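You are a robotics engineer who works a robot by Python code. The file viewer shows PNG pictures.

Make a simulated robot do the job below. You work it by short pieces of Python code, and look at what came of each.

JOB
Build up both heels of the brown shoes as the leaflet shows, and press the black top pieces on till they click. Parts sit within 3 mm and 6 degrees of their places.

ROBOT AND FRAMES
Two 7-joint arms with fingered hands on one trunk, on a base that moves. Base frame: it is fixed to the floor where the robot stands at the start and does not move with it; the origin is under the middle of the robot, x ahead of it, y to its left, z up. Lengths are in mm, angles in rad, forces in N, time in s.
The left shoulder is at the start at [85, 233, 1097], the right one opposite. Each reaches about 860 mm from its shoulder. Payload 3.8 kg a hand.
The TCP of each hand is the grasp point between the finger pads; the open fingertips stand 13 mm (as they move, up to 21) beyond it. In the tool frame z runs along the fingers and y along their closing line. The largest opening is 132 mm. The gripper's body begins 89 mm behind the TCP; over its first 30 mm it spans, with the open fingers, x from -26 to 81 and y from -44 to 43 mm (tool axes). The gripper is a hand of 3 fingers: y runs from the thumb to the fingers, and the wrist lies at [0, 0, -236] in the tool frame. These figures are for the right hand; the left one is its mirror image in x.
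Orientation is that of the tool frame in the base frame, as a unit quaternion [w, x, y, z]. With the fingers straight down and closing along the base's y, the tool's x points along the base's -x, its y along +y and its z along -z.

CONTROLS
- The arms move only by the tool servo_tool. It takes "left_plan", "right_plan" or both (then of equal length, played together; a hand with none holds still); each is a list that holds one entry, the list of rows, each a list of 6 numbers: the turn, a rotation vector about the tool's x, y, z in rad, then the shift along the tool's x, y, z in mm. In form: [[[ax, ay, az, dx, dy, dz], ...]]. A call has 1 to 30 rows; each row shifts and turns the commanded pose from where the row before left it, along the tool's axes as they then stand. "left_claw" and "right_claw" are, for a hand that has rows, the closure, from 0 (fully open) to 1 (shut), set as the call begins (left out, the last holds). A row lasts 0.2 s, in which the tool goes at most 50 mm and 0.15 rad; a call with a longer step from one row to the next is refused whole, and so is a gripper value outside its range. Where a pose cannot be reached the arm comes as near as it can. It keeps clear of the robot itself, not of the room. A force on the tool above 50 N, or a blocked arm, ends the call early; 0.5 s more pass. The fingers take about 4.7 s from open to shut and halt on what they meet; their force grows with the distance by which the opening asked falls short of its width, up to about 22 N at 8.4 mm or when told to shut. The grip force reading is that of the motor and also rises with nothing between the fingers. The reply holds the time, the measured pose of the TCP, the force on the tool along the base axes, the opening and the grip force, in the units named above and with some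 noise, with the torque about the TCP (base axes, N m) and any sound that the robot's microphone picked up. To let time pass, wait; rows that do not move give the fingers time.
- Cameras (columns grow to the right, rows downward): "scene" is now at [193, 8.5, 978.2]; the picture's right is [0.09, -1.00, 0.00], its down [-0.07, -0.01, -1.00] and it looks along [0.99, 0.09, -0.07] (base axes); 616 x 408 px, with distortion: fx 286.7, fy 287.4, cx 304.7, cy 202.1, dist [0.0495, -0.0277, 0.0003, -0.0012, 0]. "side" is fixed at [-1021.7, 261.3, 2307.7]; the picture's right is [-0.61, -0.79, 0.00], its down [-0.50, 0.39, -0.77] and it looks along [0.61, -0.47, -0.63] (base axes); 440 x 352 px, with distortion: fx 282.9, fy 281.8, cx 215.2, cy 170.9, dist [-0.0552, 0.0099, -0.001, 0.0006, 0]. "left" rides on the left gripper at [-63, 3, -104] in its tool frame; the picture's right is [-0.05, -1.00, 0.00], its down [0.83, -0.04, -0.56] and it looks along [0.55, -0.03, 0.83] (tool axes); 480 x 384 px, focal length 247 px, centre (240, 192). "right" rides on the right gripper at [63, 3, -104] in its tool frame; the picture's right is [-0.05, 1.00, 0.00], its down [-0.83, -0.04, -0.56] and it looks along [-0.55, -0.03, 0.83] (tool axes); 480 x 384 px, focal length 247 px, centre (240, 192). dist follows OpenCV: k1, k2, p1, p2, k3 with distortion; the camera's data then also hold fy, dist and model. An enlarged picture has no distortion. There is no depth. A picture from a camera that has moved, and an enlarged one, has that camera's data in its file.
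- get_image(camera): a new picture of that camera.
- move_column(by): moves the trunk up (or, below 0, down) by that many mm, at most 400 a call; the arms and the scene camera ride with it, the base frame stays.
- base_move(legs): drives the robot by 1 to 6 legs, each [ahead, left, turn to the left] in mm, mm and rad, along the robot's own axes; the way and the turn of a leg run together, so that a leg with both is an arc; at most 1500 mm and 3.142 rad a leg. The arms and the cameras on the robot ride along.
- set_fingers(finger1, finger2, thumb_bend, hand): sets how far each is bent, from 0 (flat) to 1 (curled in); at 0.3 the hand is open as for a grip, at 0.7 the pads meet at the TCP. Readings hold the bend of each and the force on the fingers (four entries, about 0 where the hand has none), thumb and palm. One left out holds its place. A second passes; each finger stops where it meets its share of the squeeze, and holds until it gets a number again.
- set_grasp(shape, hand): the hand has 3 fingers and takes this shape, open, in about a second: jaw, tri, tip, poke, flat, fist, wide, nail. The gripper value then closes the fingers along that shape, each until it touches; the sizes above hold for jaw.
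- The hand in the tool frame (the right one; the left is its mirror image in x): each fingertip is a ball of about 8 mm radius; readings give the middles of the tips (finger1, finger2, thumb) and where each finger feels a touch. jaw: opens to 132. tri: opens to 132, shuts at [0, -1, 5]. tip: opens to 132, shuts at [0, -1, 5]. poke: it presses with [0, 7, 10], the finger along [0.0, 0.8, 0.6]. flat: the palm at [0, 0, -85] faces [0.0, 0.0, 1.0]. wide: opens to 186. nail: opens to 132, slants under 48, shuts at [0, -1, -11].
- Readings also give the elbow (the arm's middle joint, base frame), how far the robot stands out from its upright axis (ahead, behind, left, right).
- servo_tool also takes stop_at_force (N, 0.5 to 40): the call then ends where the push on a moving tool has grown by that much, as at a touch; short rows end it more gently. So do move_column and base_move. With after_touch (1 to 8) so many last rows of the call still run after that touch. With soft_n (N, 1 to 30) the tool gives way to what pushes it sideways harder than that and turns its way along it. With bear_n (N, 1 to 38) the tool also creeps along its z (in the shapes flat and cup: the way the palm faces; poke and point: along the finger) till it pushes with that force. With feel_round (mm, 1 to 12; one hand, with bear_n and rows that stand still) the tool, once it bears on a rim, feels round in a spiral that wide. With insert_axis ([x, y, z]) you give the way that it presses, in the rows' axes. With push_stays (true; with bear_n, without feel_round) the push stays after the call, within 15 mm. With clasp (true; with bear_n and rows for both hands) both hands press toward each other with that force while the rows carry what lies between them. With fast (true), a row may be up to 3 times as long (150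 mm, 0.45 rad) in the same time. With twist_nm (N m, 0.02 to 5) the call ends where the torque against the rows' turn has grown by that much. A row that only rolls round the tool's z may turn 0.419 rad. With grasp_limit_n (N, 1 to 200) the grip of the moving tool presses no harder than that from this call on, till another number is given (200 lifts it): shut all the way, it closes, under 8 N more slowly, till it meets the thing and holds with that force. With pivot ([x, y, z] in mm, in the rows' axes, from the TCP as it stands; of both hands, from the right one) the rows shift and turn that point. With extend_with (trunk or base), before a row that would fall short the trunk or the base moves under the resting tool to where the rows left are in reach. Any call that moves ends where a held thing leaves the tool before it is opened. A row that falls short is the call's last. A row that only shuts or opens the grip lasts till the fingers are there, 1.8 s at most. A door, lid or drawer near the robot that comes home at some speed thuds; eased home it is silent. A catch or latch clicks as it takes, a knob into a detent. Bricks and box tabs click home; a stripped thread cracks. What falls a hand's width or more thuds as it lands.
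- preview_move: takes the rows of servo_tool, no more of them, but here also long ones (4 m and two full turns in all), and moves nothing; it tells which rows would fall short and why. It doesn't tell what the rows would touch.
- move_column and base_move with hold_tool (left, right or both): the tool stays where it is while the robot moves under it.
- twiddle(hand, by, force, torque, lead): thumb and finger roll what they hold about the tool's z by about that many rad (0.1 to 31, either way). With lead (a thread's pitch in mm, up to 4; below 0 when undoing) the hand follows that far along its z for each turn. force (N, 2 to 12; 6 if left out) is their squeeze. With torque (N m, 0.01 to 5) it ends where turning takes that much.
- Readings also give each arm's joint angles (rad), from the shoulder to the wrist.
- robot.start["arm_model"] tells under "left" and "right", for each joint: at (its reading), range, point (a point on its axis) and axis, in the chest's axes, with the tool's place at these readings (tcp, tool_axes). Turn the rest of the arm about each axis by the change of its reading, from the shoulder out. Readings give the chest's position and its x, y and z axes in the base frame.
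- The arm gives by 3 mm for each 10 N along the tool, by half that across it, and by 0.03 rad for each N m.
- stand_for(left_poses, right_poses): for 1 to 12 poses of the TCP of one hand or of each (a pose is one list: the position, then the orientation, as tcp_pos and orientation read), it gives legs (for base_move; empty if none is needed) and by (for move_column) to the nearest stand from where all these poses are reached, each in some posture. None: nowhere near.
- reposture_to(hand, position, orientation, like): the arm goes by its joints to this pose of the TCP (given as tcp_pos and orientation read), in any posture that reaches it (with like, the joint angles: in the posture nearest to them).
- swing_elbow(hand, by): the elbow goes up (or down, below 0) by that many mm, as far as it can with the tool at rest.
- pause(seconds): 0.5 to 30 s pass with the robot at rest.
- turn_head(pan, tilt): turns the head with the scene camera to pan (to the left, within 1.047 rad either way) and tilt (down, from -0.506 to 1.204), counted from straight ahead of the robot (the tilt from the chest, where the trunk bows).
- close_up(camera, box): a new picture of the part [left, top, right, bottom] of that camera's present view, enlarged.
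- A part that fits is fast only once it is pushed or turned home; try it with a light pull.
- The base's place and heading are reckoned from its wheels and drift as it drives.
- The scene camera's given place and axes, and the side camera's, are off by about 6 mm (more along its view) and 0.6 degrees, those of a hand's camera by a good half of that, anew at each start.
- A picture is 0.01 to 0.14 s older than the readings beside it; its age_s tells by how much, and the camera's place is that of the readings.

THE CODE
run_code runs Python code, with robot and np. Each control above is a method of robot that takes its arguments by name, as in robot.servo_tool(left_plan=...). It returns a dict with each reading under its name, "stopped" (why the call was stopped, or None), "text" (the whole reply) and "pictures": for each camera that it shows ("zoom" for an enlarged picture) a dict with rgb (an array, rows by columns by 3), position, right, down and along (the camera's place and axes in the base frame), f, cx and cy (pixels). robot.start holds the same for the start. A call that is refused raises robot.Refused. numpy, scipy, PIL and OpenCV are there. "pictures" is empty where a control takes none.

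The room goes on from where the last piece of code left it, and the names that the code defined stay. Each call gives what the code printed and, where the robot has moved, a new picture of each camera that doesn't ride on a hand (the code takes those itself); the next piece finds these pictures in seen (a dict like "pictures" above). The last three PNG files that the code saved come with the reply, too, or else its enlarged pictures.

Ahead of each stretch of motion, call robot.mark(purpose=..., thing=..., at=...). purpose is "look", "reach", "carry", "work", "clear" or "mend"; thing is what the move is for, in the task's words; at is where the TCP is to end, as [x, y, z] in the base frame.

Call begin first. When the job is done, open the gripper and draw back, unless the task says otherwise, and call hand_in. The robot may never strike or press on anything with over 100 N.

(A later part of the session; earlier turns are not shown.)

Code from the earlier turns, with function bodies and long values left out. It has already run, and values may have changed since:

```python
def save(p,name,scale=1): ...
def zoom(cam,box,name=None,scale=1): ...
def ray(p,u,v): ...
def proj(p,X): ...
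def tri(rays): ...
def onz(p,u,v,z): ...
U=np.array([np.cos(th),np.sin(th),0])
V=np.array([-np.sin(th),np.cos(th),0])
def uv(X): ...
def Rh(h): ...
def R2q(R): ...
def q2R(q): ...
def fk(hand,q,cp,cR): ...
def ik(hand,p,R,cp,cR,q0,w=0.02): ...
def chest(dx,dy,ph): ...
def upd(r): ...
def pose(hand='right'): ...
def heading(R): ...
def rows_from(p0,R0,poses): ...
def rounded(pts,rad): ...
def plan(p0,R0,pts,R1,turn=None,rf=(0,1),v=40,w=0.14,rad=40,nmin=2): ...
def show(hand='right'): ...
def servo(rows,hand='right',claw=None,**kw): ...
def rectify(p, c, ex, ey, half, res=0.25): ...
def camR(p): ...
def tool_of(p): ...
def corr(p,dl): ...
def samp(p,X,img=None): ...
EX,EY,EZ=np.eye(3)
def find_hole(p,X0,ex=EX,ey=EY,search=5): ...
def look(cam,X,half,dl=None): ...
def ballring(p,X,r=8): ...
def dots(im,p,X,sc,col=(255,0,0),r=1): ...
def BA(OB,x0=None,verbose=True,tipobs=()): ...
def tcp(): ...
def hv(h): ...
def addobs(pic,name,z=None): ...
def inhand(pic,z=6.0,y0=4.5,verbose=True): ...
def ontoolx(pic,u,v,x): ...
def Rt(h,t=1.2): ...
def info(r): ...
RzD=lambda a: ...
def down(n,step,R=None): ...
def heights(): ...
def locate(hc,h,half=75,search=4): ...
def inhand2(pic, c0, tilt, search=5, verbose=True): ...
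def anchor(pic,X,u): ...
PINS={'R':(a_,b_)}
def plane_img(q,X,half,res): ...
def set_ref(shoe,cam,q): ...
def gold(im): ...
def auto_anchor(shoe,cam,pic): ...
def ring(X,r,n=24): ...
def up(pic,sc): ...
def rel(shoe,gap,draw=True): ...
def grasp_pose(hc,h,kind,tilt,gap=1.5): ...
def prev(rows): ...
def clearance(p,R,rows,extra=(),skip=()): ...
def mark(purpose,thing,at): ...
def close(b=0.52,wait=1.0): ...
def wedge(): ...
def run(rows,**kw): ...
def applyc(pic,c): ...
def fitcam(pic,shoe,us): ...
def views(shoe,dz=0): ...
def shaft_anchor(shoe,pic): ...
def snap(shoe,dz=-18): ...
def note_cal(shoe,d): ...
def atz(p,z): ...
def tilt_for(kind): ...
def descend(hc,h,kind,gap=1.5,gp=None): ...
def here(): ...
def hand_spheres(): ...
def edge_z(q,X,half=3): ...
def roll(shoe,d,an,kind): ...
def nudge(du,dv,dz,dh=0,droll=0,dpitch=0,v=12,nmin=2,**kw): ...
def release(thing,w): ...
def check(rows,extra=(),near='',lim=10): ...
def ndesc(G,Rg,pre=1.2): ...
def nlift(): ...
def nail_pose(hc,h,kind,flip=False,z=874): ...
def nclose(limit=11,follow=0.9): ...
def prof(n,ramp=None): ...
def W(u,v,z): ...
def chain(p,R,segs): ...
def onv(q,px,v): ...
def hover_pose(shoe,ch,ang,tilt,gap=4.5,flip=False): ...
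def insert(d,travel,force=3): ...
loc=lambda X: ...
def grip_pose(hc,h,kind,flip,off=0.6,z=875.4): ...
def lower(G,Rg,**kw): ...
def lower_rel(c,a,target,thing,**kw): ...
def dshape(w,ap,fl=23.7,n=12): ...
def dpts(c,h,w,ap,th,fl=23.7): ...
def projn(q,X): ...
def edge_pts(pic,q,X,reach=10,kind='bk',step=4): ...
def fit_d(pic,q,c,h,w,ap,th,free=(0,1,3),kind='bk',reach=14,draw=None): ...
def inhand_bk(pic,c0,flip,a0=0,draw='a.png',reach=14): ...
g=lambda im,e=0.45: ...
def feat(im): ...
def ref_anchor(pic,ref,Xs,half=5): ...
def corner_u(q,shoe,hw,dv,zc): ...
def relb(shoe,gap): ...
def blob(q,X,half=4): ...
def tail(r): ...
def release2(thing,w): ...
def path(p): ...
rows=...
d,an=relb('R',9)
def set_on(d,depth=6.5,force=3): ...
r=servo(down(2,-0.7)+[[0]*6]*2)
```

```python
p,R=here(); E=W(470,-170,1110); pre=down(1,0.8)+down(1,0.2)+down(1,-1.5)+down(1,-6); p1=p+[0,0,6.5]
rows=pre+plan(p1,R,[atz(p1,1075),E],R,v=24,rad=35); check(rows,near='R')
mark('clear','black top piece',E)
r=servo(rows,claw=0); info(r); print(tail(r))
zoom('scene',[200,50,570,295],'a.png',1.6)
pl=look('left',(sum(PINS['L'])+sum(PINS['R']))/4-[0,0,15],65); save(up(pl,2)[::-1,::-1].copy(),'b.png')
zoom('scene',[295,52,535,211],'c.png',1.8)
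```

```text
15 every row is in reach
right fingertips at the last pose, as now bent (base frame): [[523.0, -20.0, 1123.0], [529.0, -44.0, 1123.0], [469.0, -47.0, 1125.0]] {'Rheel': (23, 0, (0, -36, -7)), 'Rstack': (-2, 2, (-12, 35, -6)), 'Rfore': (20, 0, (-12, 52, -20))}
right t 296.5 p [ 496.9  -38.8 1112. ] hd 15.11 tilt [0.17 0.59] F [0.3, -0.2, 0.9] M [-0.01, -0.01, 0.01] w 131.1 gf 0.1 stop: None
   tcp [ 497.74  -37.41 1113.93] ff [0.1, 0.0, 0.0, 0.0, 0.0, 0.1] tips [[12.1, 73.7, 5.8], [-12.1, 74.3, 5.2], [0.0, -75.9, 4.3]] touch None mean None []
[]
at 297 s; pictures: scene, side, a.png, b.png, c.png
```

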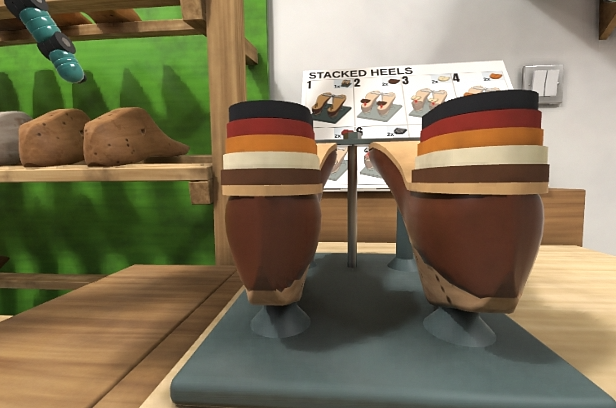

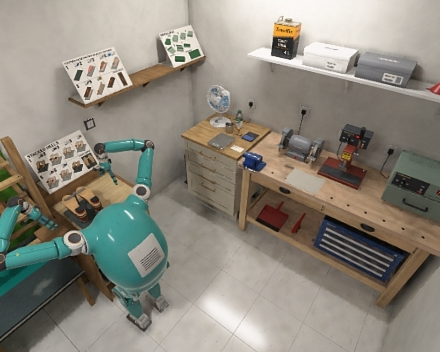

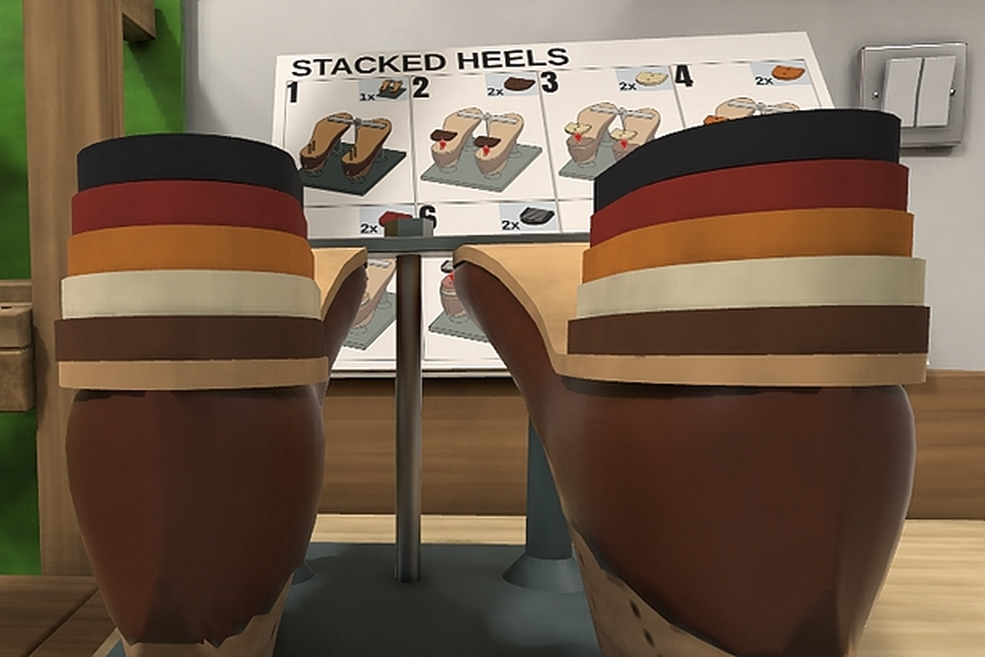

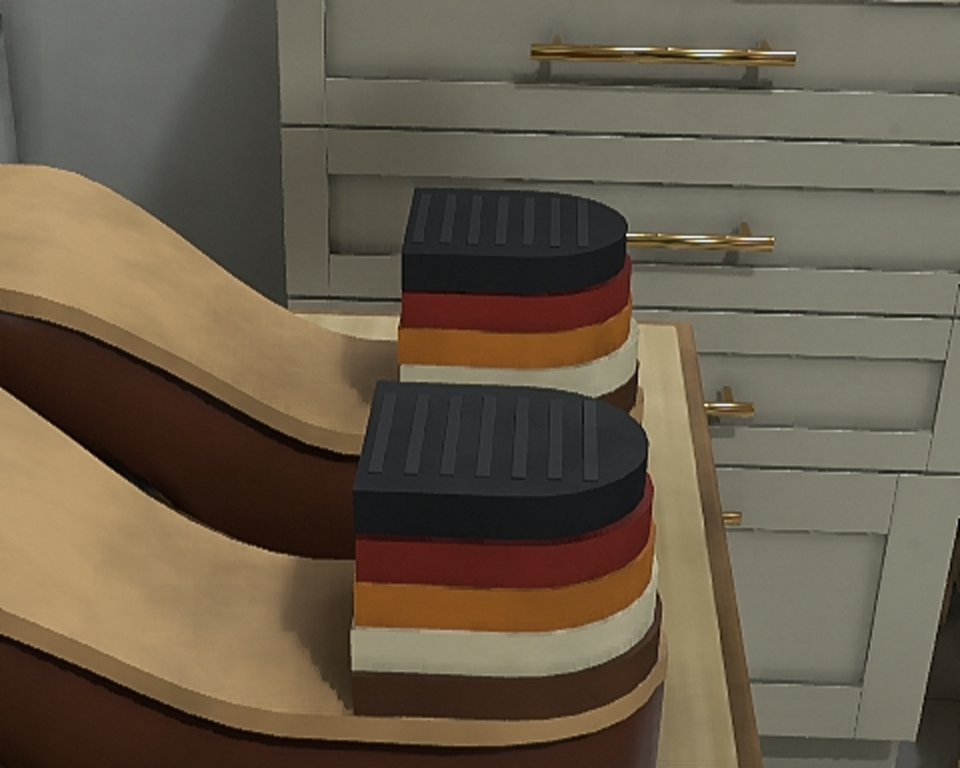

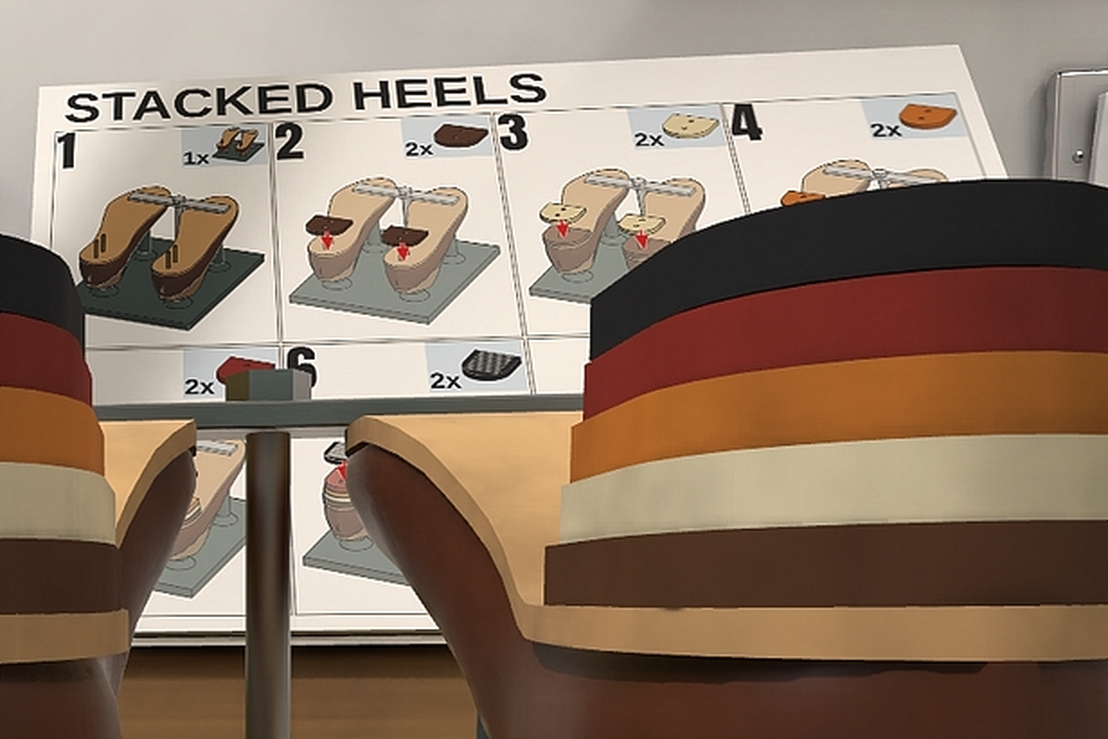

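Request:
hand_in()

```text
Handed in.
```

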